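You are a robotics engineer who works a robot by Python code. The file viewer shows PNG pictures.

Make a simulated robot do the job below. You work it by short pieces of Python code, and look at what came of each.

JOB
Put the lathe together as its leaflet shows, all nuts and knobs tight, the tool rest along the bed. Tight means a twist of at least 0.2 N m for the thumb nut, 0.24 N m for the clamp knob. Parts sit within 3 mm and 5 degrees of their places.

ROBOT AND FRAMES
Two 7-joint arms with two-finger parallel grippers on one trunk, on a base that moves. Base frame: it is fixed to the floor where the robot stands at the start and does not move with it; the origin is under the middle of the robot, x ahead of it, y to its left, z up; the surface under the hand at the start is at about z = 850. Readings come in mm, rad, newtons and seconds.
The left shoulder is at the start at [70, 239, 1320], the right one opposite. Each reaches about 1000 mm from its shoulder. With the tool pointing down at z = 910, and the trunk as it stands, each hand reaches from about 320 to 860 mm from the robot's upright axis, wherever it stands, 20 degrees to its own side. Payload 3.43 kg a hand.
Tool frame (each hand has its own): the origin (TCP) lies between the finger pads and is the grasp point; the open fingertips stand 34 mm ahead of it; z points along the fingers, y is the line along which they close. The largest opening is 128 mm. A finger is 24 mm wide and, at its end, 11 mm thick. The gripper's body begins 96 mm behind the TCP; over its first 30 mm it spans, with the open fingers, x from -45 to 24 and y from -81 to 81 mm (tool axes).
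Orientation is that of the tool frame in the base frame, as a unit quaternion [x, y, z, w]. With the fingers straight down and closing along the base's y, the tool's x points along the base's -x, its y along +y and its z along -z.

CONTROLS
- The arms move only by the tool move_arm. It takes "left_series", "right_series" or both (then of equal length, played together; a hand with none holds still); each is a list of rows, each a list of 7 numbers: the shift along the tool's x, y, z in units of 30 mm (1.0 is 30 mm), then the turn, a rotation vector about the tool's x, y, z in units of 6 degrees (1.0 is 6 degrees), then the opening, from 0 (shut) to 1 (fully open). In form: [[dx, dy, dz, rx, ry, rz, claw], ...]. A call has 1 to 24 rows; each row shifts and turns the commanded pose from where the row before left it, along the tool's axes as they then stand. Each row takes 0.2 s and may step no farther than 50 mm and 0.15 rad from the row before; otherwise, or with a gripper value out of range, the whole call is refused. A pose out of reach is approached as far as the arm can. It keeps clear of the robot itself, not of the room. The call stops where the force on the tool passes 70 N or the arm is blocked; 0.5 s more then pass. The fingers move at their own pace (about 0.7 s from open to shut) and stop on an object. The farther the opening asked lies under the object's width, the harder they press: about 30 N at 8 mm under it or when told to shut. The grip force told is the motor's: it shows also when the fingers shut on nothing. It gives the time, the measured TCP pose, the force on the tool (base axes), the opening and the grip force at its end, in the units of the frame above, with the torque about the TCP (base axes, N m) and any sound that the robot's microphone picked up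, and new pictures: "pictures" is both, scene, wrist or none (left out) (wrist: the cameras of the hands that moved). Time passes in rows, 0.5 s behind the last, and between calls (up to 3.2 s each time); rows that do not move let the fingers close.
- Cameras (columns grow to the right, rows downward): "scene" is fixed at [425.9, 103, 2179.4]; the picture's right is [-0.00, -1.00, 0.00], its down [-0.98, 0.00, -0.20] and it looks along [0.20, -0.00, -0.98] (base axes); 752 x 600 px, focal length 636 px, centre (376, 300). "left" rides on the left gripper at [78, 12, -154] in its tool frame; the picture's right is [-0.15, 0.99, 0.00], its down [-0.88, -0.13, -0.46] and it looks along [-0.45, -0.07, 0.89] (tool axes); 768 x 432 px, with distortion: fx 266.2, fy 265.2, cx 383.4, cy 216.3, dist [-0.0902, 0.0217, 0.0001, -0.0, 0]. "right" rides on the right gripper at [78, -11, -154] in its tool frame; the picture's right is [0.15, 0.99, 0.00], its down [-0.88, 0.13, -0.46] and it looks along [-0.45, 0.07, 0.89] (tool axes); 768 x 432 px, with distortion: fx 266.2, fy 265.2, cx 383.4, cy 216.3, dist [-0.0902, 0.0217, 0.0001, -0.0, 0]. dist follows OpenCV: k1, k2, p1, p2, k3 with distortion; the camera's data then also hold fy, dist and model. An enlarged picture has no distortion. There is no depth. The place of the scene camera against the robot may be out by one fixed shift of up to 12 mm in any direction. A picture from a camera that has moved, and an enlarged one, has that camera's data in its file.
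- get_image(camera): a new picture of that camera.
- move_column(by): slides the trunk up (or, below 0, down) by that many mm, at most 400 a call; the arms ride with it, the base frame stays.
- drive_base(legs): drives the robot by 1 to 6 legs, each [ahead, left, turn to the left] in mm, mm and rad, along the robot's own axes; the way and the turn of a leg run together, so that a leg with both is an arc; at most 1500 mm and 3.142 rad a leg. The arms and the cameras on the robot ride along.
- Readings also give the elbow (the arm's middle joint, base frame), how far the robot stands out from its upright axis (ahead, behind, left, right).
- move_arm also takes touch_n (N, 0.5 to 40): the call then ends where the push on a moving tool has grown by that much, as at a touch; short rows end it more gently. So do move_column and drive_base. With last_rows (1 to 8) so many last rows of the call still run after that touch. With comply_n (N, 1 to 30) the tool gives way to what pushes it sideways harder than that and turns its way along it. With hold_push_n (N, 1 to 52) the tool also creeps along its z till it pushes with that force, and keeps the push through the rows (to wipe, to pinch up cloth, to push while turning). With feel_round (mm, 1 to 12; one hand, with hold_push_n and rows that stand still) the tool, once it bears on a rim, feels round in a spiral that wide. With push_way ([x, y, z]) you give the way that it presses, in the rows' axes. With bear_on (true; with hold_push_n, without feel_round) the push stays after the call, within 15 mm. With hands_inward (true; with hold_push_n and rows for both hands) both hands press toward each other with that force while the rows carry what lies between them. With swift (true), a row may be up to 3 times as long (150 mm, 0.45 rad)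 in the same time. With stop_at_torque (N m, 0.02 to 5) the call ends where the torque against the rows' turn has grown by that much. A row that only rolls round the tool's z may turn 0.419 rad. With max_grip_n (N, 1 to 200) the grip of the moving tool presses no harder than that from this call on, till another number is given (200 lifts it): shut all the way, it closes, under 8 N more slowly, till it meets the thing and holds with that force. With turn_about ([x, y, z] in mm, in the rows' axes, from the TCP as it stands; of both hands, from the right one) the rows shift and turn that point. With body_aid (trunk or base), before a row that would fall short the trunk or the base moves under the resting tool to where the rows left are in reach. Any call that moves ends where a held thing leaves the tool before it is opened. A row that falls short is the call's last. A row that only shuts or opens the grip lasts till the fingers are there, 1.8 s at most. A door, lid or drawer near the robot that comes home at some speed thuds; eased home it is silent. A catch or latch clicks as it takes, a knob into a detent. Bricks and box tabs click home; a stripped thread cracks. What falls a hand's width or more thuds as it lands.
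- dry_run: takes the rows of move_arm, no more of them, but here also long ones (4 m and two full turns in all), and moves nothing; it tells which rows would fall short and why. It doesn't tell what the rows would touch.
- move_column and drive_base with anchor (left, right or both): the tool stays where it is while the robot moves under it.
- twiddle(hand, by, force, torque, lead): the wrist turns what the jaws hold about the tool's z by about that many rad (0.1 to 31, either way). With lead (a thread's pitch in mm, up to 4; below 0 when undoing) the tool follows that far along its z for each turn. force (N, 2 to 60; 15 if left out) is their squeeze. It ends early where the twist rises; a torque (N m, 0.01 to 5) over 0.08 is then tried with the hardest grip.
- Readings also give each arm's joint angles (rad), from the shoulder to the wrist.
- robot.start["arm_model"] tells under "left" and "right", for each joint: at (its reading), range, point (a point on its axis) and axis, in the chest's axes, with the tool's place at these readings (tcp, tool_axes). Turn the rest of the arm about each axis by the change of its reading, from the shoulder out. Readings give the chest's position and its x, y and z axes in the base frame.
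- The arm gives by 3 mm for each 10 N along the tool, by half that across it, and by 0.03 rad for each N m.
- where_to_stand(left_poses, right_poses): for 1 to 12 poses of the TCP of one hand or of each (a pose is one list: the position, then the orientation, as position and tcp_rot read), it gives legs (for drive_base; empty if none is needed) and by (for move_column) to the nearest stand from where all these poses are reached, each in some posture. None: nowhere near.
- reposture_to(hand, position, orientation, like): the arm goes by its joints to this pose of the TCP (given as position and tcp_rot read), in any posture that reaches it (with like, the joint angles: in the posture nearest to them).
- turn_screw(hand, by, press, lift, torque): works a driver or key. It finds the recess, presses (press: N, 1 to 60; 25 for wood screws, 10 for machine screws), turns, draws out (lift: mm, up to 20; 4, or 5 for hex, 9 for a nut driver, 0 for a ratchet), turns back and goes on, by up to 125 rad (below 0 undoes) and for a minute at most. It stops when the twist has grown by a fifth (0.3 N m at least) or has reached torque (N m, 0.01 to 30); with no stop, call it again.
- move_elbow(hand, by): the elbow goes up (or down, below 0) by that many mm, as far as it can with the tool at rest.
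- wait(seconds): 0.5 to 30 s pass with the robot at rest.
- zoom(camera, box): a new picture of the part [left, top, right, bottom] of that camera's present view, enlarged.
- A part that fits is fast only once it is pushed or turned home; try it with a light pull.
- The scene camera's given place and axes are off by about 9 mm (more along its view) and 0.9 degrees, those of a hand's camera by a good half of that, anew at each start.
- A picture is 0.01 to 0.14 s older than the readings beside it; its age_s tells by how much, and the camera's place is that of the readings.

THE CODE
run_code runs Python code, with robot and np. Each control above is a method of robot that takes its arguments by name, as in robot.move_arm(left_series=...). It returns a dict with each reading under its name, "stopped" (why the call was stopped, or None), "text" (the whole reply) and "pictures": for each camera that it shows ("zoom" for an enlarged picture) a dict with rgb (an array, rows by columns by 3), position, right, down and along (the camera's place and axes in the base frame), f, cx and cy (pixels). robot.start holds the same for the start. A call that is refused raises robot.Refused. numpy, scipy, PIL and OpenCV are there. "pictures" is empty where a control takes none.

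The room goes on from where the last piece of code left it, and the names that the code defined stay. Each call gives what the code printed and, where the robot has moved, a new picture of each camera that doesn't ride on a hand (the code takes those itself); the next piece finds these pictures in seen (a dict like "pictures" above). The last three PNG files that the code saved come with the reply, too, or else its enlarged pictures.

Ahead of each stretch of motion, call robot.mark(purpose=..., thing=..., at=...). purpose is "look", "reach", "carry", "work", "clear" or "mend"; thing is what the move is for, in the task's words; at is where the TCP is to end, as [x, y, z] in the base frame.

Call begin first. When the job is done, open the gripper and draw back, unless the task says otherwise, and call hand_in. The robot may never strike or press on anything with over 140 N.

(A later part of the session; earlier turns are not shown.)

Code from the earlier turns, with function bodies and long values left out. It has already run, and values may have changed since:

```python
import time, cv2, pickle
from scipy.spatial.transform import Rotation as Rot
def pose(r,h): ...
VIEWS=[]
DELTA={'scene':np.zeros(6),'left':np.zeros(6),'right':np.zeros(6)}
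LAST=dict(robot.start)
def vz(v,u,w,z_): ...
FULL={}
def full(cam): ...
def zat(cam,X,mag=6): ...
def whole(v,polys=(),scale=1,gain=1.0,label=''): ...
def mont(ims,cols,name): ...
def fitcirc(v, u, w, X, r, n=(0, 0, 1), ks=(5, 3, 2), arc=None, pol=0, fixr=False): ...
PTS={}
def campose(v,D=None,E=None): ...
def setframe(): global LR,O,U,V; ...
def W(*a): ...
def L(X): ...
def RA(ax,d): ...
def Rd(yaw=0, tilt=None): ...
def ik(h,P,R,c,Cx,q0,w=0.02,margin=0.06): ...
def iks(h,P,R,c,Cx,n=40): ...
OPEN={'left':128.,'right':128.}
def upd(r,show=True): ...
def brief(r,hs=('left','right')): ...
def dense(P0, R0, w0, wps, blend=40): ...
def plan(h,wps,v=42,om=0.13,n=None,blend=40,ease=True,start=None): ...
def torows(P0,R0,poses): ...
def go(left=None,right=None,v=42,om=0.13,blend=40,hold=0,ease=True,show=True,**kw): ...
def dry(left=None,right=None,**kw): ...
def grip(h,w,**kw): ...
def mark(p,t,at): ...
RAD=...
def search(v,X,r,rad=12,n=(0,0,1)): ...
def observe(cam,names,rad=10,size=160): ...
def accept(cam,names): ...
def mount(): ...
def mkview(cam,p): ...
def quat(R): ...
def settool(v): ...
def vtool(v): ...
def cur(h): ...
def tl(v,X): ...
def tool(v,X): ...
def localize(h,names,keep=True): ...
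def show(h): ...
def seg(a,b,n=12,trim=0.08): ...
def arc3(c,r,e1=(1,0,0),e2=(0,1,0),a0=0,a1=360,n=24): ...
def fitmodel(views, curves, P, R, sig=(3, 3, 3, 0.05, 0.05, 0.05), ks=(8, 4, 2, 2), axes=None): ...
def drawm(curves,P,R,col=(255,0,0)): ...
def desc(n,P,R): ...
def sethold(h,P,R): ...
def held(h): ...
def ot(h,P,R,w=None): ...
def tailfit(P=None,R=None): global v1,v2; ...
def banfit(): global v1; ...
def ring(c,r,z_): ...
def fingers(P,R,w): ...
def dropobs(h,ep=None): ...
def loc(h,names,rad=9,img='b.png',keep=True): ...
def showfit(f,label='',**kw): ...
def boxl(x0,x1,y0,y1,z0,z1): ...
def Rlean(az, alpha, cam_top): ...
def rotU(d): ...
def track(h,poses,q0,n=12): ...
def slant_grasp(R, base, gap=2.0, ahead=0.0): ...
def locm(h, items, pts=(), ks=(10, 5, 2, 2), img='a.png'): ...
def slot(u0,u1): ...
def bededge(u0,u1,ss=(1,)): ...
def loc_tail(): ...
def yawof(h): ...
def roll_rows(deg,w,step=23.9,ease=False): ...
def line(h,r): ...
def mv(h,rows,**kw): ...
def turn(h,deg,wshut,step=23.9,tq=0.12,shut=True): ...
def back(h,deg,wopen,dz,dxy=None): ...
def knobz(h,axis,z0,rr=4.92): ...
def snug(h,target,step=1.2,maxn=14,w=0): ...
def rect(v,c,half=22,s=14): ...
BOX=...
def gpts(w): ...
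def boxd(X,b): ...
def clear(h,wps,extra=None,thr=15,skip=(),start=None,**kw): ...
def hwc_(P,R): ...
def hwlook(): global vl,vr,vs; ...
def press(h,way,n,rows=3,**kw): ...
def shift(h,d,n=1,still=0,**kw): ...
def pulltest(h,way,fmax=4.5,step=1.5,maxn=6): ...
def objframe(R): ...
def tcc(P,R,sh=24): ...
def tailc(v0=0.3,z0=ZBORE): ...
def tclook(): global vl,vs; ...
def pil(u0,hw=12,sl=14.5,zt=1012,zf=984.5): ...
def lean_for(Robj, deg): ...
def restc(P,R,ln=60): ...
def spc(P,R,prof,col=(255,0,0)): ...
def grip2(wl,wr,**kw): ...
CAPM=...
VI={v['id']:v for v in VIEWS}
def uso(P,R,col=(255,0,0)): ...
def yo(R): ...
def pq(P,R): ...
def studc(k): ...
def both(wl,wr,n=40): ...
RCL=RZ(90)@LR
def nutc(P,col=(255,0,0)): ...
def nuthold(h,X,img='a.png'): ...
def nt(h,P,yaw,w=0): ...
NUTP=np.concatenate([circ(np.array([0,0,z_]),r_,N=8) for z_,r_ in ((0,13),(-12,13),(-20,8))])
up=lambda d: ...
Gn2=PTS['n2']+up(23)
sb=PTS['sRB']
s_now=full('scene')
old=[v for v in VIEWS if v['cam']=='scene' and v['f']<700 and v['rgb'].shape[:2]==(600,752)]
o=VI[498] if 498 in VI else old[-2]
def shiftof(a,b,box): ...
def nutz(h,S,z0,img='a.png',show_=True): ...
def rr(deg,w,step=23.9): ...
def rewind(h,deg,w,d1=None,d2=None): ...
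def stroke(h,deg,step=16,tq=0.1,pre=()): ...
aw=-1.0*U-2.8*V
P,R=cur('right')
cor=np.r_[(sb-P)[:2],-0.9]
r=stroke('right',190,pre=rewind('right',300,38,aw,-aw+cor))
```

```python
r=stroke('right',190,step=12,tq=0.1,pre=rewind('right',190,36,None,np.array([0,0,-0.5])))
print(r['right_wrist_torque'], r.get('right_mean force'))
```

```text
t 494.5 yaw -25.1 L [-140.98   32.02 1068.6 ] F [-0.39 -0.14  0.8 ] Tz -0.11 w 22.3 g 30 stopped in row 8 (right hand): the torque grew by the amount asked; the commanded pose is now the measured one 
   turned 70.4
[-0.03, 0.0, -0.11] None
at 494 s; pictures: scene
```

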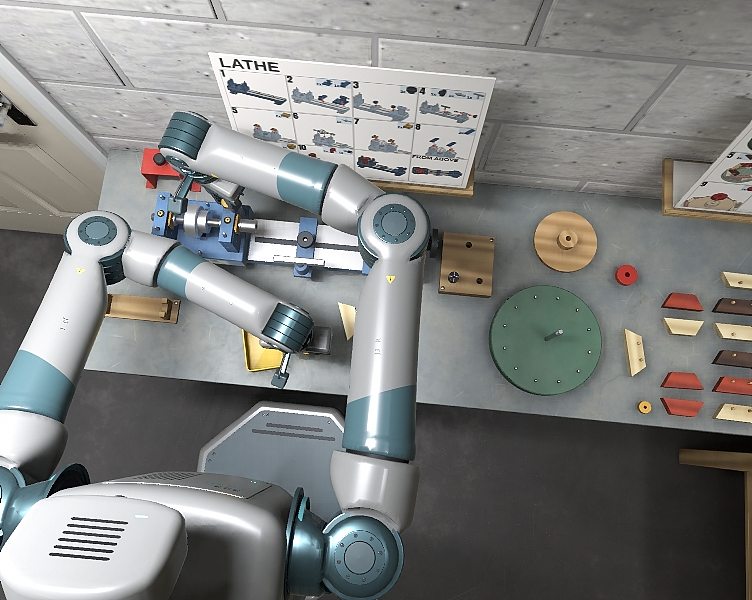

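```python
def tighten(h,target=0.29,step=1.5,n=16):
    t0=LAST[h+'_wrist_torque'][2]; y0=LAST[h+'_joint angles'][6]
    r=mv(h,rr(step*n,0,step),stop_at_torque=float(np.clip(target-t0,0.02,0.6))); line(h,r)
    print('   from Tz %.2f, turned %.1f'%(t0,np.degrees(r[h+'_joint angles'][6]-y0))); return r
r=tighten('right')
print(r['text'][:600])
```

```text
t 500.1 yaw -39.2 L [-140.87   31.93 1068.6 ] F [-0.71  1.94 -0.1 ] Tz -0.05 w 22.4 g 30 stopped in row 11 (right hand): the torque grew by the amount asked; the commanded pose is now the measured one 
   from Tz -0.11, turned 14.2
clock: 500.1
left_position: [580.3, 259.9, 892.0]
left_tcp_rot: [0.055, 0.998, -0.002, -0.001]
left_force: [0.1, -0.3, 0.3]
left_wrist_torque: [0.01, -0.01, 0.05]
left_grip_width: 39.0
left_grasp_force: 0.1
left_joint angles: [1.225, 0.084, -1.784, 1.983, 1.155, -1.496, 1.951]
left_elbow: [704.5, 568.5, 1166.3]
right_position: [838.1, 391.2, 1068.6]
right_tcp_rot: [0.384, 0.923, 0.002, 0.002]
right_force: [2.0, 0.5, -0.1]
right_wrist_torque: [0.0, -0.09, -0.05]
right_grip_width: 22.4
right_grasp_force: 30.5
right_joint angles: [1.545, 0.079, -1.567, 1.398, -1.604, 1.566, -1.138]
right_elbow: [
at 500 s; pictures: scene
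```

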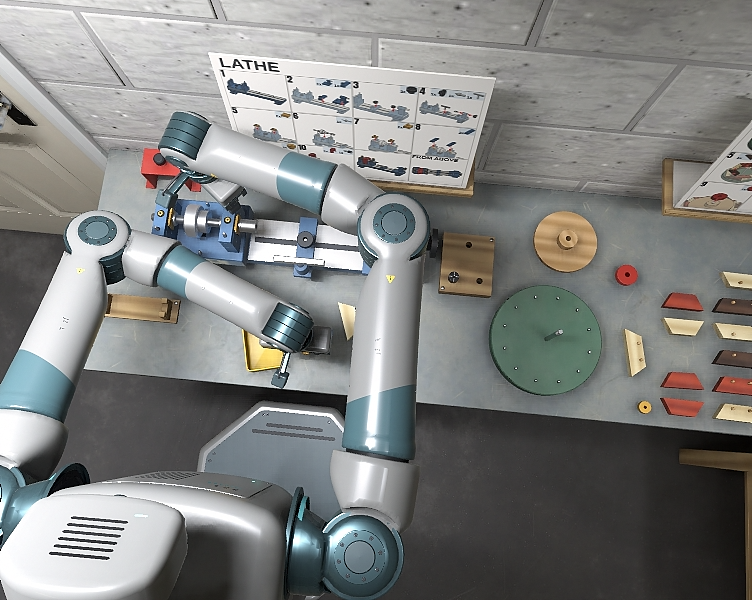

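```python
PTS['nRB']=W(-139.93,31.18,1044.5); RAD['nRB']=3.35; sb=PTS.pop('sRB')
BOX['nutRB']=(-152,-128,19,43,1024,1044.5)
loc('left',['n2'],img='c.png')
Pl,Rl_=cur('left'); d_=Gn2-Pl; print(LR.T@d_)
mark('reach','thumb nut',Gn2)
a_=pose(LAST,'left')[1].T@d_/30
r=robot.move_arm(left_series=[[*a_,0,0,0,32/128],[0]*6+[0]],right_series=[[0]*6+[38/128]]*2)
OPEN['left']=0; OPEN['right']=38; upd(r,False); line('left',r); line('right',r)
nuthold('left',PTS.pop('n2'))
loc('right',['sRF','sLF','sLB','usR','usL'])
nutz('right',sb,1044.5,img='c.png')
Pl,Rl_=cur('left'); Pr,Rr_=cur('right')
Gn4=PTS['n4']+up(23); Rn4=Rd(-50)
wr=[(Pr+up(40),Rr_,38),(W(250,-40,1110),Rd(-45),40),(W(600,-225,1060),Rn4,42),(Gn4+up(60),Rn4,42),(Gn4+up(26),Rn4,42)]
sb=PTS['sLB']
wl=[(Pl+up(40),Rl_,0),nt('left',W(-170,-190,950),15),nt('left',W(-268,-85,1085),55),nt('left',sb+up(52),80),nt('left',sb+up(27),80)]
clear('left',wl,extra=NUTP); clear('right',wr+[(Gn4,Rn4,40)]); both(wl,wr); dry(left=wl,right=wr+[(Gn4,Rn4,40)])
```

```text
loc left ('n2',) chi2 0.0 [ 0.03 -0.03  0.02  0.03  0.03  0.01]
left at [  17.22 -210.79  892.96] z [0.0035, -0.0018, -1.0] yaw -0.33
[ 1.05 -1.71 -1.52]
   t 501.4 yaw -0.3 L [  17.69 -211.77  892.3 ] F [-1.96  0.5   3.9 ] Tz 0.00 w 23.8 g 30  
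   t 501.4 yaw -39.2 L [-140.83   29.62 1067.6 ] F [ 0.07 -0.7   0.3 ] Tz -0.01 w 38.4 g 0  
  fit dx [ 0.07 -0.28  0.  ] drot(deg) [ 0. -0. -0.] med err 0.17
nut in hand [ 1.28 -0.07 24.21]
loc right ('sRF', 'sLB', 'usR', 'usL') chi2 1.1 [-0.32 -0.16 -0.43  0.14 -0.39  0.18]
right at [-140.38   30.61 1068.31] z [-0.0015, 0.0035, -1.0] yaw -39.23
nut top z 1044.62  lateral miss 0.02 r 3.36
clearance [(('part', 'table'), (4.0, [18.0, -211.0, 897.0])), (('part', 'sLB'), (7.7, [-271.0, 31.0, 1090.0])), (('finger', 'table'), (14.1, [18.0, -211.0, 897.0]))]
clearance [(('finger', 'nutRB'), (2.3, [-140.0, 31.0, 1072.0])), (('finger', 'table'), (9.0, [723.0, -264.0, 891.0])), (('finger', 'bossR'), (9.9, [-140.0, 31.0, 1072.0])), (('finger', 'capR'), (13.7, [-140.0, 31.0, 1072.0])), (('finger', 'sRB'), (14.6, [-140.0, 31.0, 1072.0]))]
hands apart 70 at 7/40
every row is in reach
at 501 s; pictures: scene, a.png, b.png, c.png
```

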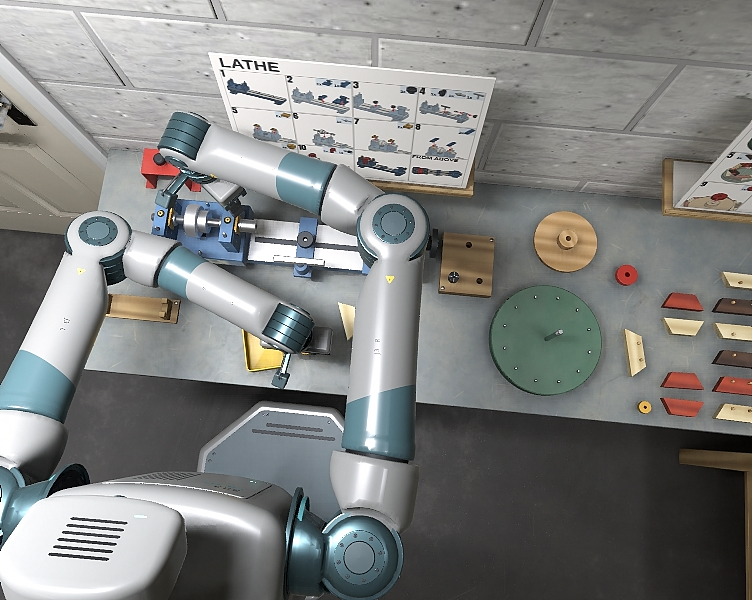

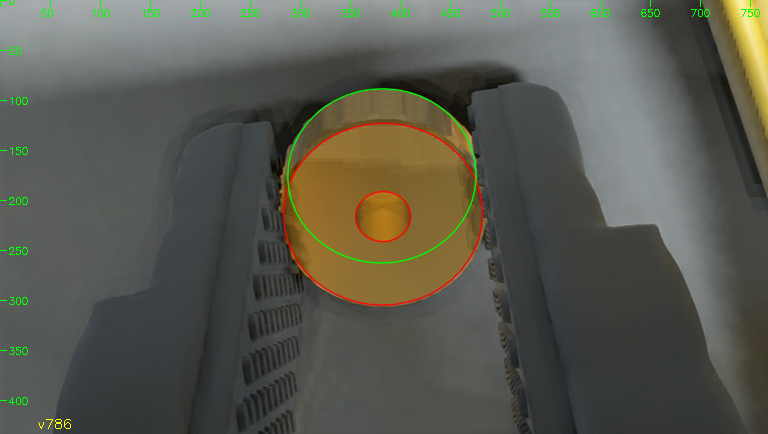

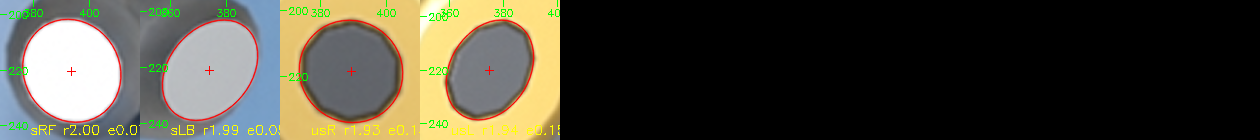

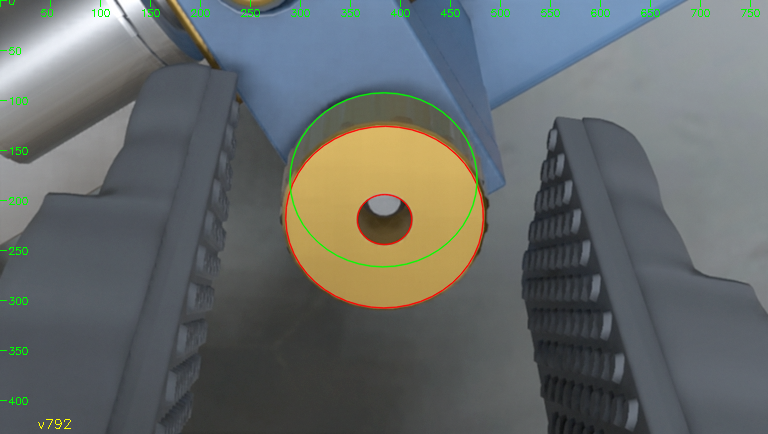

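```python
mark('carry','thumb nut',sb+up(32))
r=go(left=wl,right=wr)
loc('left',['sLF','usL','sRF','usR','gh','nRB'])
Pt,Rt=held('left'); print(L(Pt),L(sb))
a=zat('left',Pt-up(25),4)
loc('right',['n4'],img='c.png')
b=zat('right',PTS['n4'],3)
mont([whole(a,nutc(Pt)+studc('sLB')+studc('sLF'),gain=1.3),whole(b,nutc(PTS['n4']))],2,'a.png')
```

```text
t 509.3 stopped: None {"left joints allow a turn about the tool's z of": [5.411, -0.524], "right joints allow a turn about the tool's z of": [5.585, -0.349], 'stops so far': '1, the hardest at 78 N'}
  left L [-273.79   29.06 1087.3 ] z [-0.004, 0.007, -1.0] yaw 79.97 F [ 0.1   0.01 -0.3 ] T [-0.02  0.02  0.  ] w 23.8 g 30.2 q [ 1.55  0.7  -1.52  1.75  1.55 -1.61  2.45]
  right L [ 724.39 -263.1   918.6 ] z [0.003, 0.001, -1.0] yaw -49.71 F [ 0.26 -0.58  0.  ] T [ 0.02  0.   -0.03] w 42.5 g 0.1 q [ 1.29  1.68 -1.81  1.43 -1.46  1.06 -2.57]
loc left ('sLF', 'usL', 'gh') chi2 5.4 [-1.01 -0.37  0.53  0.23 -1.13 -0.29]
left at [-272.28   29.75 1087.35] z [-0.0023, 0.0063, -1.0] yaw 79.99
[-271.07   29.75 1063.14] [-269.95   31.16 1038.74]
loc right ('n4',) chi2 1.1 [ 0.7   0.12  0.15 -0.06  0.51 -0.15]
right at [ 723.74 -262.94  918.3 ] z [0.001, 0.0006, -1.0] yaw -49.68
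at 509 s; pictures: scene, b.png, c.png, a.png
```

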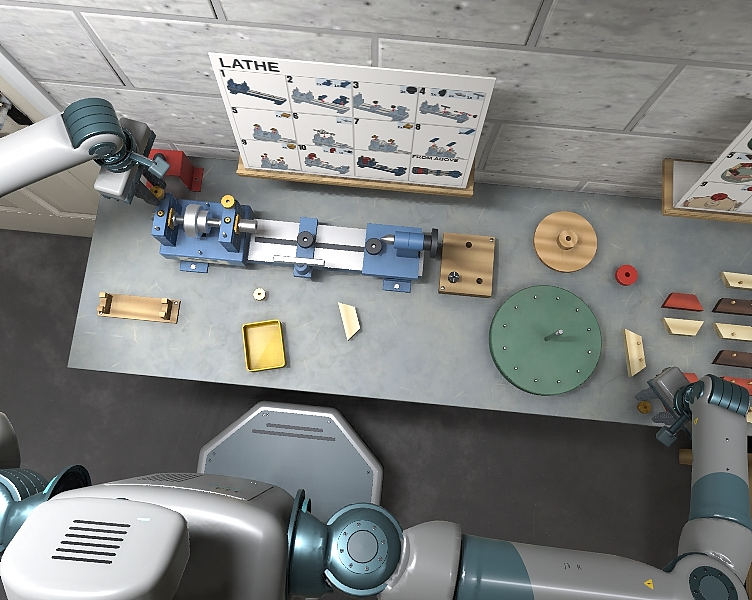

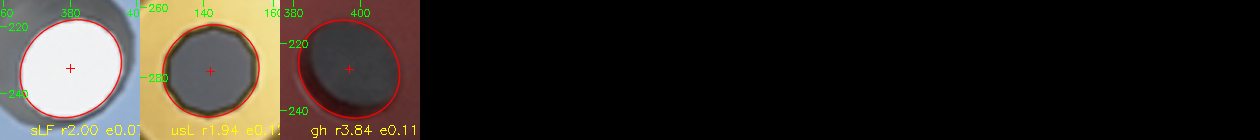

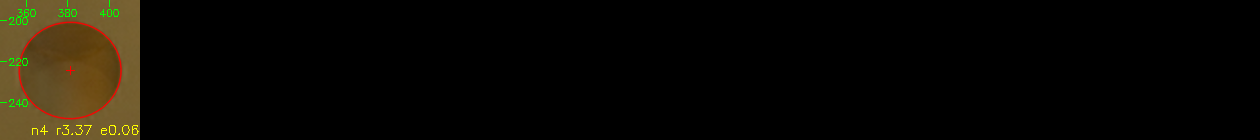

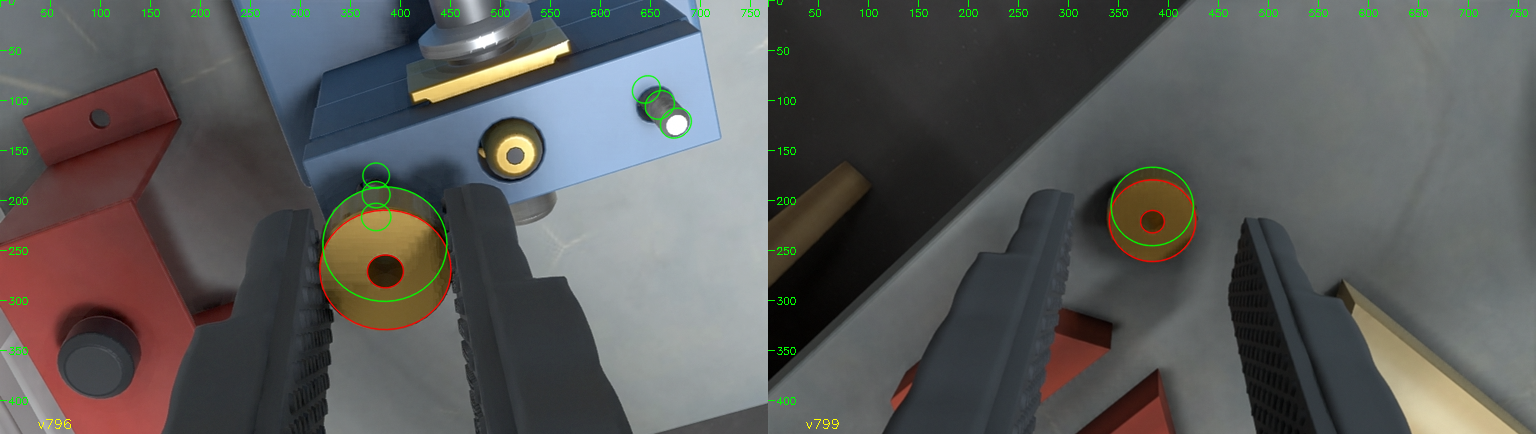

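```python
wl=[nt('left',sb+up(22.5),80),nt('left',sb+up(9.0),80)]
wr=[(Gn4+up(16),Rn4,40),(Gn4,Rn4,38)]
r=go(left=wl,right=wr,v=3,blend=0.8,touch_n=5)
loc('left',['sLF','usL','gh'])
Pt,Rt=held('left'); print(L(Pt),L(sb))
a=zat('left',Pt-up(10),5)
loc('right',['n4'],img='c.png'); print(L(Gn4))
mont([whole(a,nutc(Pt)+studc('sLB'),scale=1.3,gain=1.3)],1,'a.png')
```

```text
t 512.4 stopped: stopped in row 11 (left hand): the force on the tool changed by as much as was asked; the commanded pose now lies on the row's line, as far along as the tool got {"left joints allow a turn about the tool's z of": [5.411, -0.524], "right joints allow a turn about the tool's z of": [5.585, -0.349], 'stops so far': '1, the hardest at 78 N', 'stopped in row 11 (left hand)': "the force on the tool changed by as much as was asked; the commanded pose now lies on the row's line, as far along as the tool got"}
  left L [-272.72   30.38 1073.9 ] z [0.007, -0.002, -1.0] yaw 79.97 F [-1.05 -0.51 -0.3 ] T [-0.04  0.05  0.  ] w 23.7 g 29.8 q [ 1.52  0.69 -1.52  1.74  1.54 -1.59  2.44]
  right L [ 723.89 -265.07  890.6 ] z [-0.002, -0.006, -1.0] yaw -50.07 F [0.34 0.64 0.1 ] T [ 0.01 -0.01 -0.02] w 38.6 g 0.1 q [ 1.25  1.65 -1.85  1.39 -1.42  0.98 -2.58]
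loc left ('sLF', 'usL', 'gh') chi2 10.5 [ 0.11  0.76  1.34  0.49 -0.95 -1.29]
left at [-271.13   31.4  1073.27] z [0.0053, -0.0033, -1.0] yaw 80.08
[-269.73   31.17 1049.07] [-269.95   31.16 1038.74]
loc right ('n4',) chi2 4.2 [ 1.23 -0.12  0.4   0.19  1.04 -0.27]
right at [ 722.94 -264.49  890.06] z [-0.004, -0.006, -1.0] yaw -50.05
[ 723.04 -264.37  891.43]
at 512 s; pictures: scene, b.png, c.png, a.png
```

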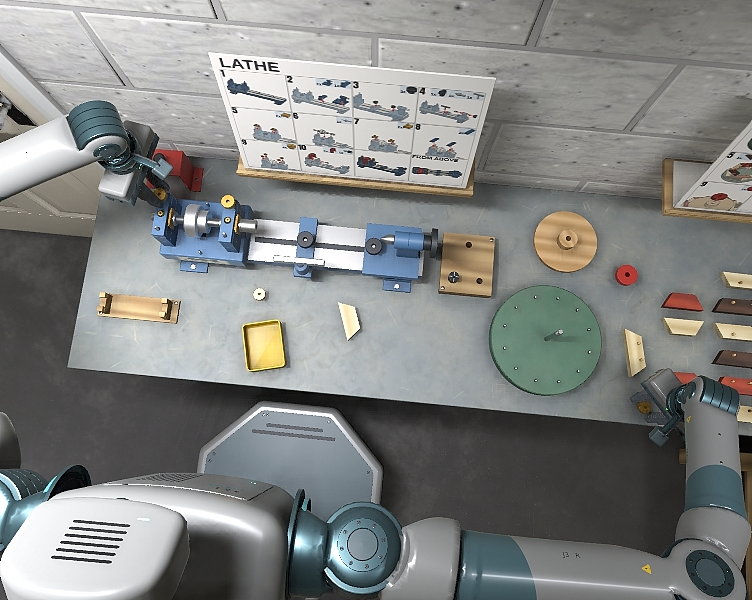

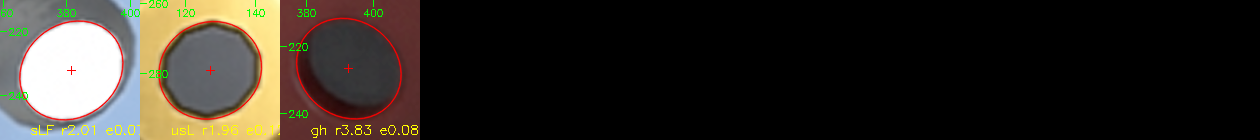

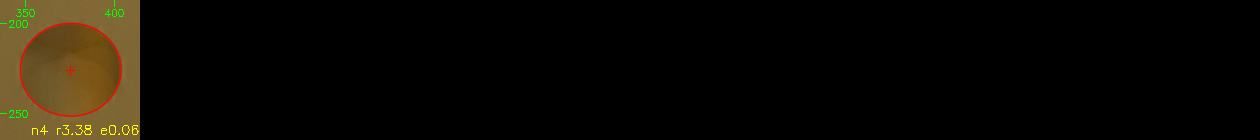

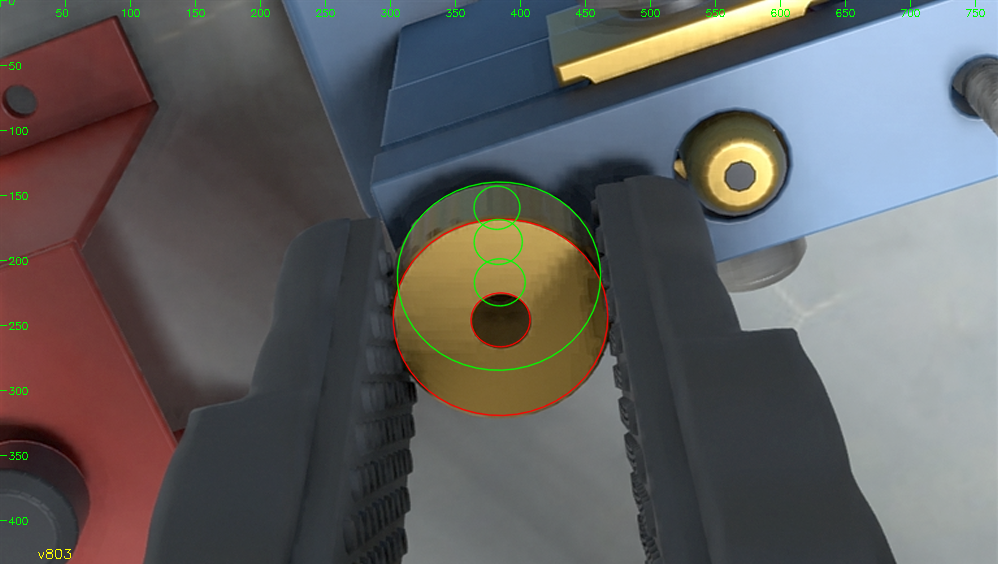

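```python
mark('work','thumb nut',cur('left')[0]-up(5))
Pl,Rl_=cur('left'); d_=np.r_[(sb-Pl)[:2],-0.5]; a_=pose(LAST,'left')[1].T@d_/30
b_=pose(LAST,'right')[1].T@up(0.8)/30
r=robot.move_arm(left_series=[[0]*6+[31/128],[*a_,0,0,0,31/128],[0]*6+[0]],right_series=[[*b_,0,0,0,33/128],[0]*6+[28/128],[0]*6+[0]])
OPEN['left']=0; OPEN['right']=0; upd(r,False); line('left',r); line('right',r)
nuthold('right',PTS.pop('n4'),img='c.png')
def spin(h,deg,step=23.9,tq=0.12):
    y0=LAST[h+'_joint angles'][6]
    r=mv(h,rr(deg,0,step),stop_at_torque=tq); line(h,r); d=np.degrees(r[h+'_joint angles'][6]-y0)
    print('   turned %.1f'%d); return r,d
def regrip(h,deg,S,dz,w=35):
    P,R=cur(h); cor=np.r_[0.5*(S-P)[:2],dz]
    r=mv(h,rewind(h,deg,w,None,cor)+[[0]*6+[0]]); return r
tot=0
r,d=spin('left',290); tot+=abs(d)
print(tot)
```

```text
t 513.3 yaw 80.0 L [-270.07   29.95 1074.6 ] F [-2.54 -1.67  1.5 ] Tz -0.02 w 23.6 g 30  
   t 513.3 yaw -50.1 L [ 721.36 -264.93  891.  ] F [ 0.21 -0.08  1.  ] Tz 0.03 w 23.4 g 30  
  fit dx [0.25 0.12 0.  ] drot(deg) [ 0. -0.  0.] med err 0.16
nut in hand [-0.16 -0.07 22.68]
   t 516.5 yaw 150.1 L [-270.84   31.58 1073.1 ] F [-0.21  1.99  0.5 ] Tz 0.01 w 22.3 g 30  
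   turned -289.6
289.57286965911806
at 517 s; pictures: scene, c.png
```

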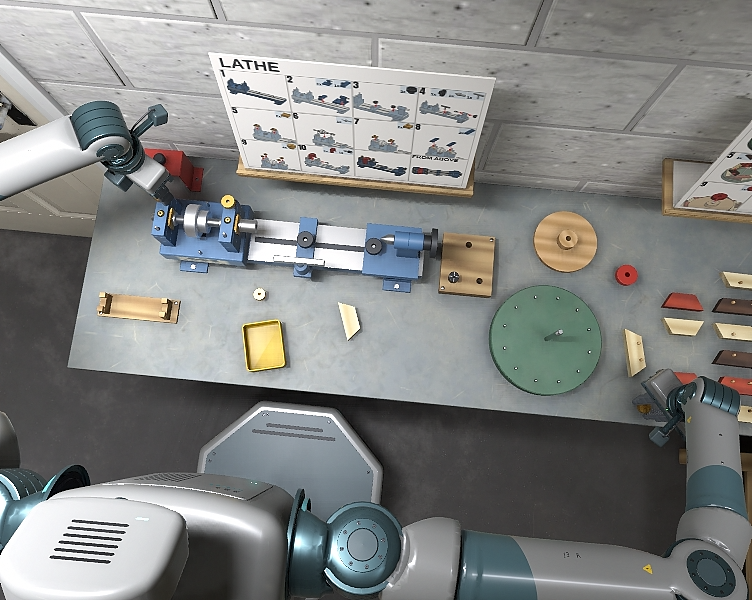

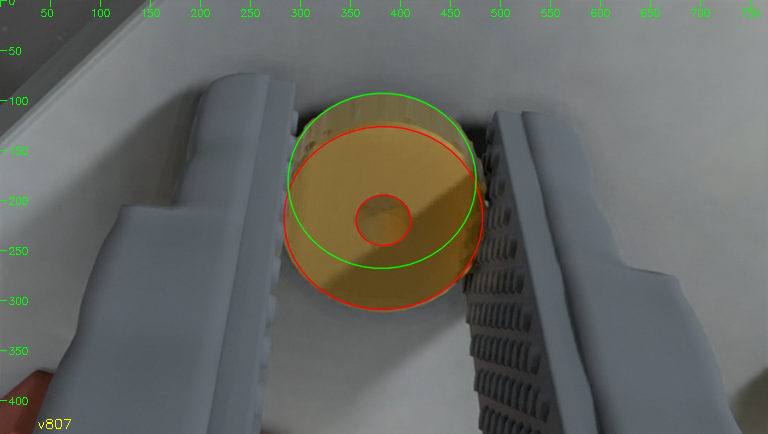

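```python
def regrip(h,deg,dz,w=35):
    return mv(h,rewind(h,deg,w,None,up(dz))+[[0]*6+[0]])
ok=True; bk=298
for i in range(3):
    regrip('left',bk,-1.05); r,d=spin('left',302); tot+=abs(d); bk=302
    if r['stopped']: ok=False; break
print(tot)
if ok:
    regrip('left',302,-1.3)
    n1_=1410-tot
    y0=LAST['left_joint angles'][6]
    r=mv('left',rr(n1_,0)+rr(310-n1_,0,8),stop_at_torque=0.1); line('left',r)
    tot+=abs(np.degrees(r['left_joint angles'][6]-y0)); print(tot, r['left_joint angles'][6])
```

```text
t 523.9 yaw 146.0 L [-269.11   30.46 1071.4 ] F [-2.37 -1.35  0.5 ] Tz 0.05 w 23.7 g 30  
   turned -301.8
   t 531.3 yaw 146.4 L [-270.6   29.3 1070.1] F [-4.65 -5.51 -0.1 ] Tz -0.01 w 22.6 g 29  
   turned -301.6
   t 539.9 yaw 146.2 L [-270.74   29.68 1070.1 ] F [-2.78 -1.3  -0.1 ] Tz 0.03 w 22.4 g 30  
   turned -301.5
1194.5024112887402
   t 548.2 yaw -179.2 L [-270.42   30.42 1068.9 ] F [-1.14  0.28 -0.2 ] Tz -0.01 w 23.2 g 30 stopped in row 18 (left hand): the torque grew by the amount asked; the commanded pose is now the measured one 
1461.729926937756 -2.077
at 548 s; pictures: scene
```

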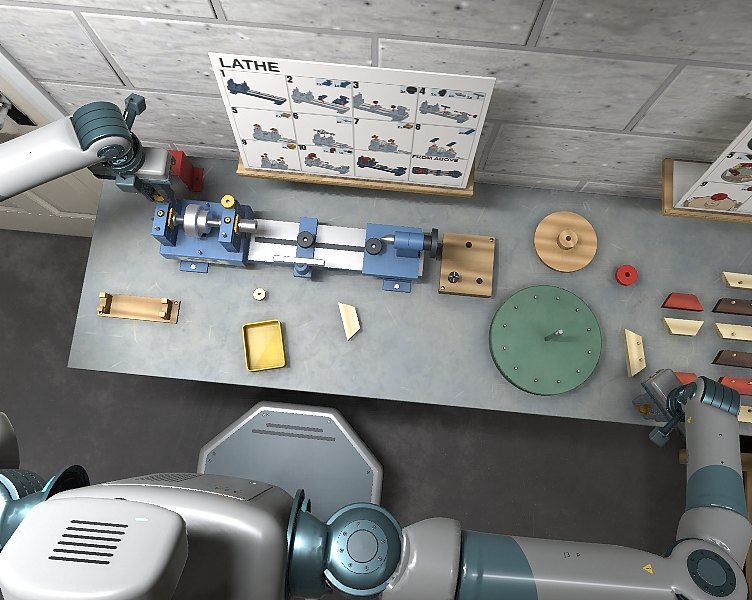

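```python
r=tighten('left',0.29,n=20)
print(r['left_joint angles'][6])
```

```text
t 550.5 yaw 175.8 L [-270.31   30.33 1068.9 ] F [-1.26  0.47  0.4 ] Tz 0.01 w 23.0 g 30 stopped in row 5 (left hand): the torque grew by the amount asked; the commanded pose is now the measured one 
   from Tz -0.01, turned -5.1
-2.166
at 551 s; pictures: scene
```

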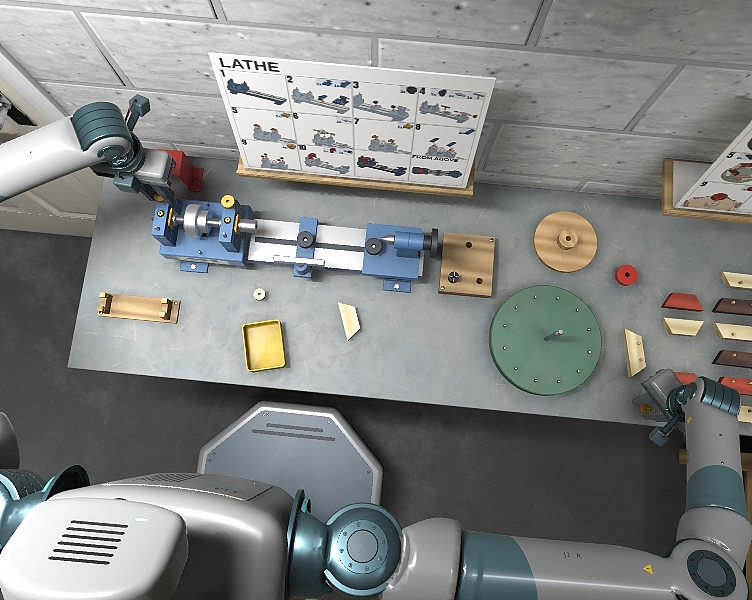

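```python
r=tighten('left',0.33,step=1.2,n=12)
print(r['text'][-400:])
```

```text
t 551.6 yaw 174.8 L [-270.22   30.44 1068.9 ] F [-0.09 -0.11 -0.2 ] Tz 0.03 w 22.9 g 30 stopped in row 3 (left hand): the torque grew by the amount asked; the commanded pose is now the measured one 
   from Tz 0.01, turned -1.0
travel left (down, up): [-805.0, 135.0]
robot x, y, heading: [208.0, 377.5, -0.106]
stands out: [723.0, 299.0, 555.0, 847.0]
chest position: [214.8, 376.8, 1324.4]
chest axes: [[0.9943, -0.1068, -0.0032], [0.1068, 0.9943, 0.0015], [0.003, -0.0018, 1.0]]
stops so far: 1, the hardest at 78 N
stopped in row 3 (left hand): the torque grew by the amount asked; the commanded pose is now the measured one
at 552 s; pictures: scene
```

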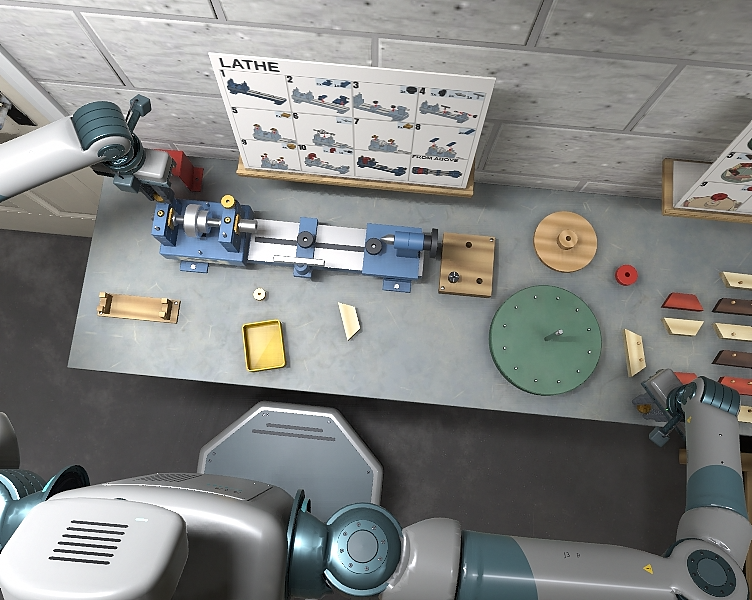

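```python
PTS['nLB']=W(-269.95,31.16,1044.5); RAD['nLB']=3.35; sb=PTS.pop('sLB')
BOX['nutLB']=(-282,-258,19,43,1024,1044.5)
mark('clear','thumb nut',cur('left')[0]+up(40))
grip('left',38)
loc('left',['sLF','sRF','usR','usL','nRB'])
nutz('left',sb,1044.5,img='c.png')
Pl,Rl_=cur('left')
Gn1=PTS['n1']+up(23); y1=-15; Rn1=Rd(y1)
wl=[(Pl+up(35),Rd(-175),38),(W(-235,-50,1108),Rd(-110),40),(W(-130,-130,1085),Rd(-45),40),(Gn1+up(100)-12*V,Rn1,40),(Gn1+up(50),Rn1,40),(Gn1+up(26),Rn1,40)]
clear('left',wl+[(Gn1,Rn1,40)],thr=22); dry(left=wl)
```

```text
t 552.6 stopped: None {"left joints allow a turn about the tool's z of": [0.698, -5.236], 'stops so far': '1, the hardest at 78 N'}
  left L [-269.93   30.57 1069.2 ] z [-0.004, -0.008, -1.0] yaw 174.85 F [0.47 0.35 0.2 ] T [-0.07  0.   -0.01] w 38.2 g 0.0 q [ 1.51  0.68 -1.53  1.73  1.53 -1.58 -2.18]
loc left () chi2 0.0 [0. 0. 0. 0. 0. 0.]
left at [-269.48   30.94 1069.23] z [-0.0039, -0.0091, -1.0] yaw 174.86
nut top z 1049.92  lateral miss 0.40 r 3.38
clearance [(('finger', 'nutLB'), (5.7, [-269.0, 31.0, 1072.0])), (('finger', 'table'), (9.0, [-93.0, -107.0, 891.0])), (('body', 'restin'), (13.1, [-93.0, -107.0, 891.0])), (('finger', 'capL'), (14.8, [-269.0, 31.0, 1072.0])), (('finger', 'sLB'), (15.5, [-269.0, 31.0, 1072.0])), (('finger', 'pul'), (17.0, [-269.0, 31.0, 1072.0])), (('finger', 'bossL'), (19.2, [-269.0, 31.0, 1072.0]))]
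every row is in reach
at 553 s; pictures: scene, b.png, c.png
```

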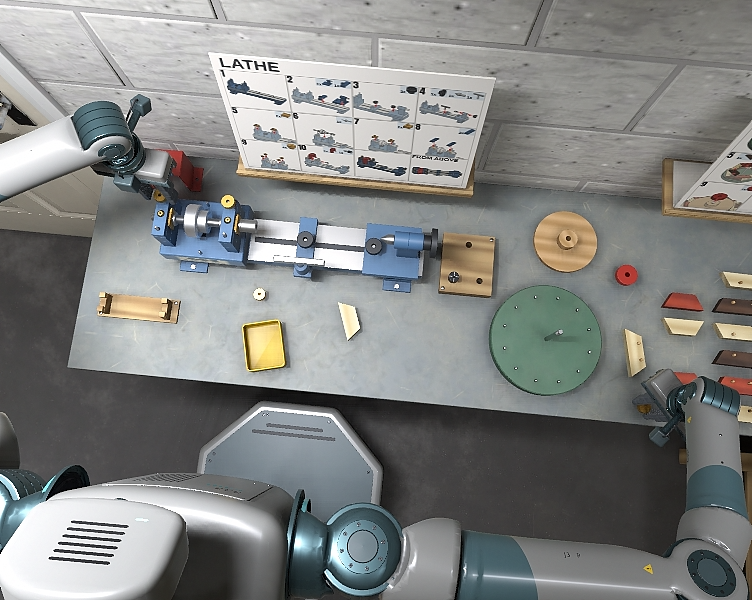

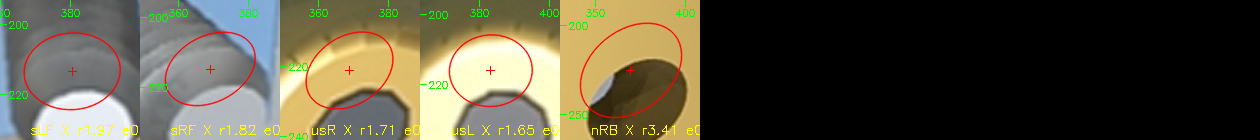

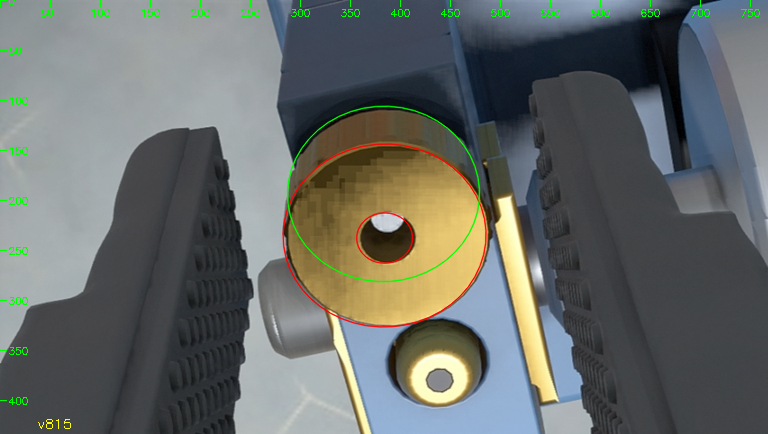

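```python
loc('left',['sLF','sRF','usR','usL','nRB'],rad=28)
nutz('left',sb,1044.5,img='c.png')
print(DELTA)
```

```text
loc left ('sLF', 'sRF', 'usR', 'usL', 'nRB') chi2 16.7 [-0.18 -1.62  1.42  1.92 -0.1  -0.68]
left at [-269.46   33.08 1068.42] z [-0.0039, -0.0075, -1.0] yaw 174.95
nut top z 1044.75  lateral miss 0.04 r 3.36
{'scene': array([-0.  , -0.  ,  0.  , -6.42,  6.15, -9.17]), 'left': array([-0.  ,  0.01,  0.  , -2.77, -3.05,  2.16]), 'right': array([-0.  ,  0.01,  0.01, -1.3 ,  1.78,  1.61])}
at 553 s; pictures: b.png, c.png
```

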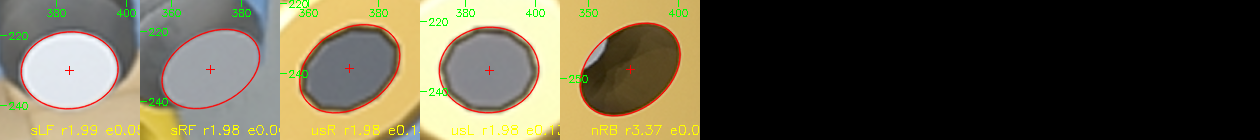

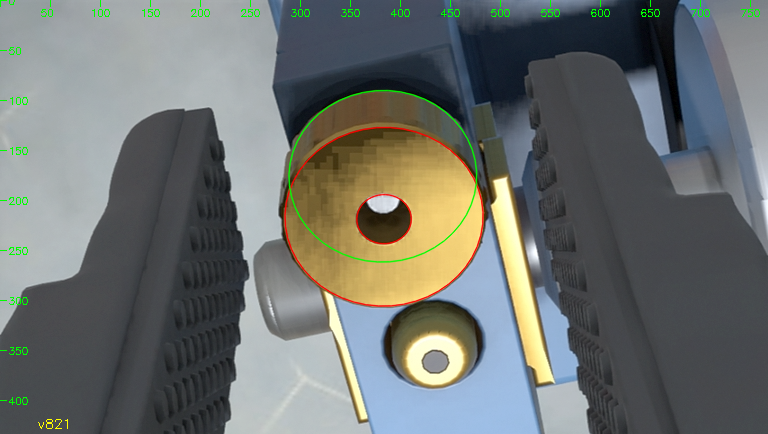

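```python
y1=-8; Rn1=Rd(y1); Gn1=PTS['n1']+up(23)+0.9*Rn1[:,0]
Pl,Rl_=pose(LAST,'left')
wl=[(cur('left')[0]+up(35),Rd(-175),38),(W(-235,-50,1108),Rd(-110),40),(W(-130,-130,1085),Rd(-40),40),(Gn1+up(110)-12*V,Rn1,40),(Gn1+up(50),Rn1,40),(Gn1+up(26),Rn1,40)]
clear('left',wl+[(Gn1,Rn1,40)],thr=22)
mark('reach','thumb nut',Gn1)
r=go(left=wl,om=0.14)
loc('left',['n1'],rad=28)
b=zat('left',PTS['n1'],3)
mont([whole(b,nutc(PTS['n1'])),whole(FULL['left'])],2,'a.png'); print(L(Gn1))
```

```text
clearance [(('finger', 'nutLB'), (6.1, [-269.0, 33.0, 1071.0])), (('finger', 'table'), (9.0, [-94.0, -108.0, 891.0])), (('finger', 'capL'), (14.3, [-269.0, 33.0, 1071.0])), (('finger', 'sLB'), (15.5, [-269.0, 33.0, 1071.0])), (('body', 'restin'), (16.3, [-94.0, -108.0, 891.0])), (('finger', 'pul'), (16.9, [-269.0, 33.0, 1071.0])), (('finger', 'bossL'), (20.2, [-269.0, 33.0, 1071.0]))]
t 558.9 stopped: None {"left joints allow a turn about the tool's z of": [4.538, -1.745], 'stops so far': '1, the hardest at 78 N'}
  left L [ -95.48 -112.43  918.1 ] z [0.002, 0.004, -1.0] yaw -8.27 F [-0.27 -0.33 -0.8 ] T [-0.03 -0.   -0.01] w 38.9 g 0.1 q [ 1.28  0.39 -1.69  1.97  1.22 -1.47  1.48]
loc left ('n1',) chi2 0.1 [-0.15  0.21 -0.09 -0.15 -0.12 -0.04]
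left at [ -94.75 -111.54  918.2 ] z [0.0014, 0.0044, -1.0] yaw -8.31
[ -93.58 -108.34  891.44]
at 559 s; pictures: scene, b.png, a.png
```

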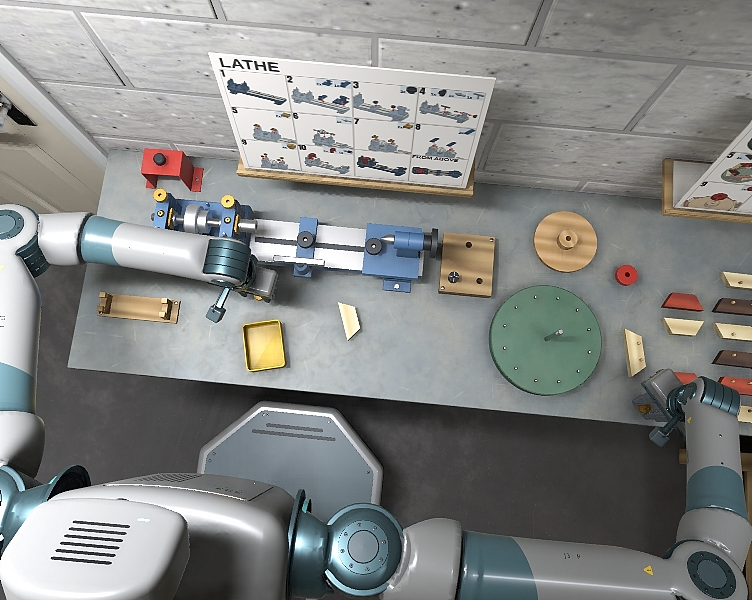

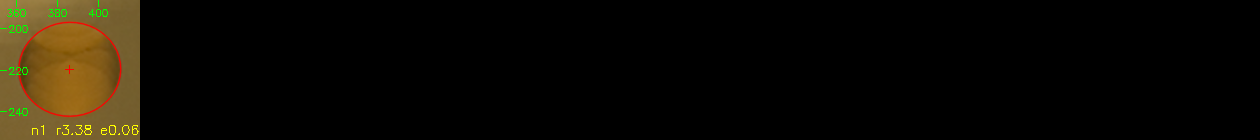

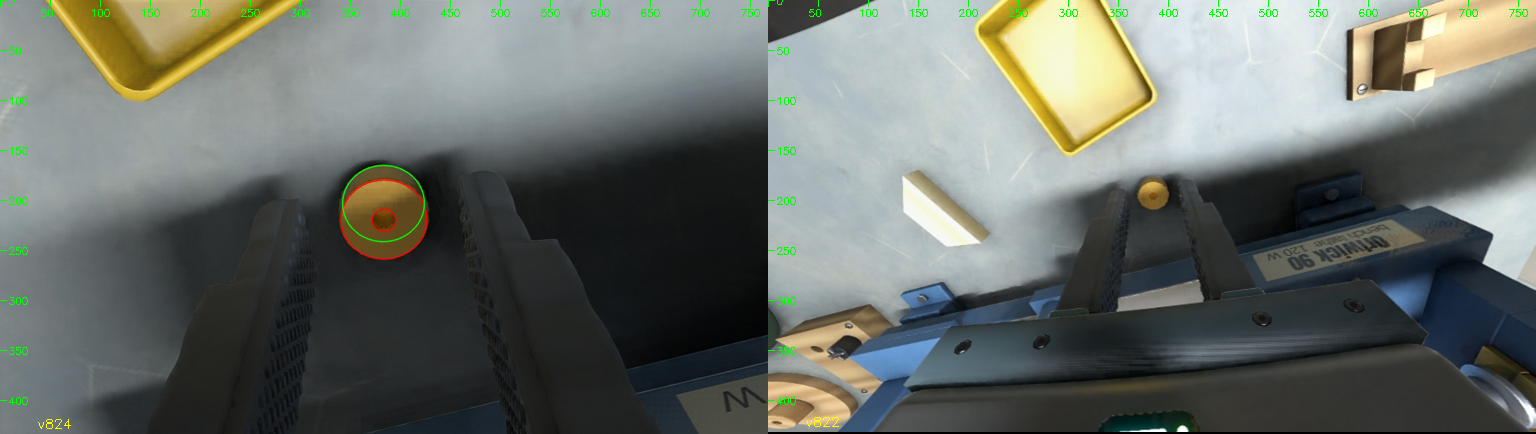

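```python
r=go(left=[(Gn1+up(14),Rn1,38),(Gn1,Rn1,35)],v=8,blend=4,touch_n=6)
loc('left',['n1'],rad=20)
d_=Gn1-cur('left')[0]; print(LR.T@d_)
a_=pose(LAST,'left')[1].T@(0.8*d_)/30
r=mv('left',[[*a_,0,0,0,30/128],[0]*6+[0]]); line('left',r)
nuthold('left',PTS.pop('n1'))
Pl,Rl_=cur('left'); sb=PTS['sLF']
wl=[(Pl+up(60)-3*V,Rl_,0),nt('left',W(-130,-125,1050),15),nt('left',W(-245,-50,1100),70),nt('left',sb+up(52),85),nt('left',sb+up(27),85)]
clear('left',wl,extra=NUTP); dry(left=wl)
```

```text
t 560.7 stopped: None {"left joints allow a turn about the tool's z of": [4.538, -1.92], 'stops so far': '1, the hardest at 78 N'}
  left L [ -93.43 -106.98  890.7 ] z [0.002, -0.006, -1.0] yaw -7.91 F [-0.22  0.18  0.7 ] T [-0.02 -0.02  0.03] w 35.3 g 0.1 q [ 1.24  0.38 -1.71  1.92  1.19 -1.44  1.45]
loc left ('n1',) chi2 0.2 [ 0.29  0.08  0.11 -0.05  0.26 -0.06]
left at [ -93.03 -106.9   891.04] z [0.0017, -0.0059, -1.0] yaw -7.92
[-0.55 -1.44  0.4 ]
   t 561.3 yaw -7.9 L [ -94.24 -108.88  891.4 ] F [ 0.14 -0.39  0.3 ] Tz 0.01 w 22.5 g 30  
  fit dx [ 0.05 -0.1   0.  ] drot(deg) [ 0. -0. -0.] med err 0.25
nut in hand [-0.34 -0.07 23.32]
clearance [(('part', 'table'), (4.0, [-94.0, -108.0, 896.0])), (('part', 'sLF'), (7.6, [-270.0, -31.0, 1089.0])), (('finger', 'table'), (13.3, [-94.0, -108.0, 896.0]))]
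every row is in reach
at 561 s; pictures: scene, b.png, a.png
```

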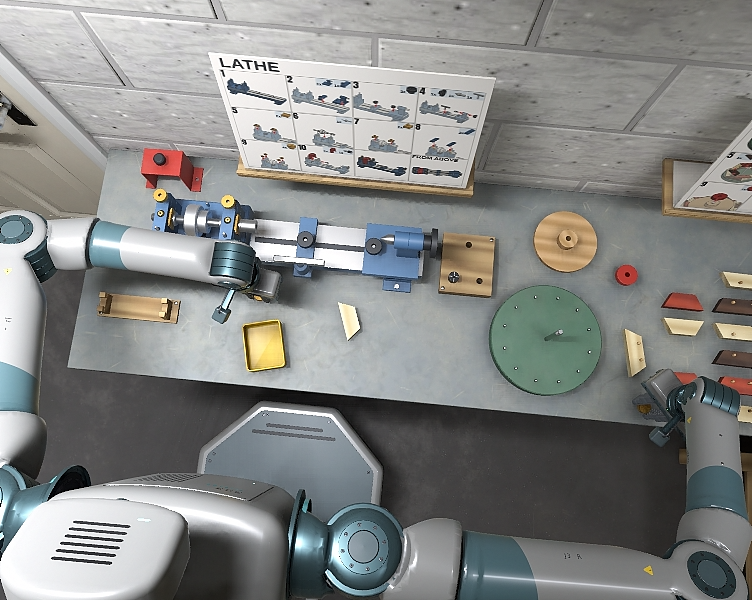

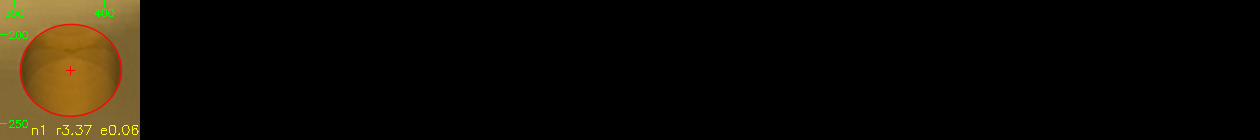

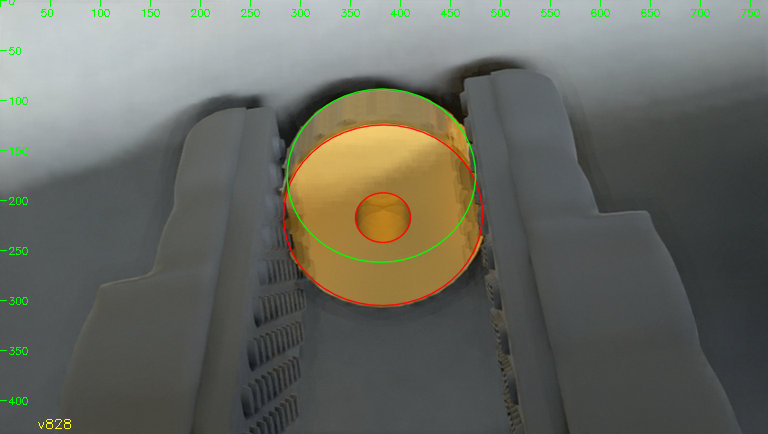

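```python
mark('carry','thumb nut',sb+up(32))
r=go(left=wl,om=0.14)
loc('left',['nLB','usL','sRF','usR','gh'],rad=24)
Pt,Rt=held('left'); print(L(Pt),L(sb))
a=zat('left',Pt-up(25),4)
mont([whole(a,nutc(Pt)+studc('sLF')+drawm(CAPM,W(-270,0.3,1024.5),RCL,(255,255,0)),gain=1.3,scale=1.5)],1,'a.png')
```

```text
t 564.8 stopped: None {"left joints allow a turn about the tool's z of": [5.585, -0.349], 'stops so far': '1, the hardest at 78 N'}
  left L [-269.59  -32.13 1088.4 ] z [0.003, 0.003, -1.0] yaw 84.95 F [-0.5   0.95 -0.7 ] T [ 0.   -0.01 -0.03] w 22.5 g 30.7 q [ 1.49  0.76 -1.46  1.97  1.54 -1.64  2.69]
loc left ('nLB', 'usL', 'usR', 'gh') chi2 13.0 [ 1.29  1.06  2.13  1.33 -0.62 -0.2 ]
left at [-269.29  -30.86 1088.37] z [0.0012, 0.0014, -1.0] yaw 85.09
[-269.59  -30.73 1065.04] [-269.93  -30.75 1038.74]
at 565 s; pictures: scene, b.png, a.png
```

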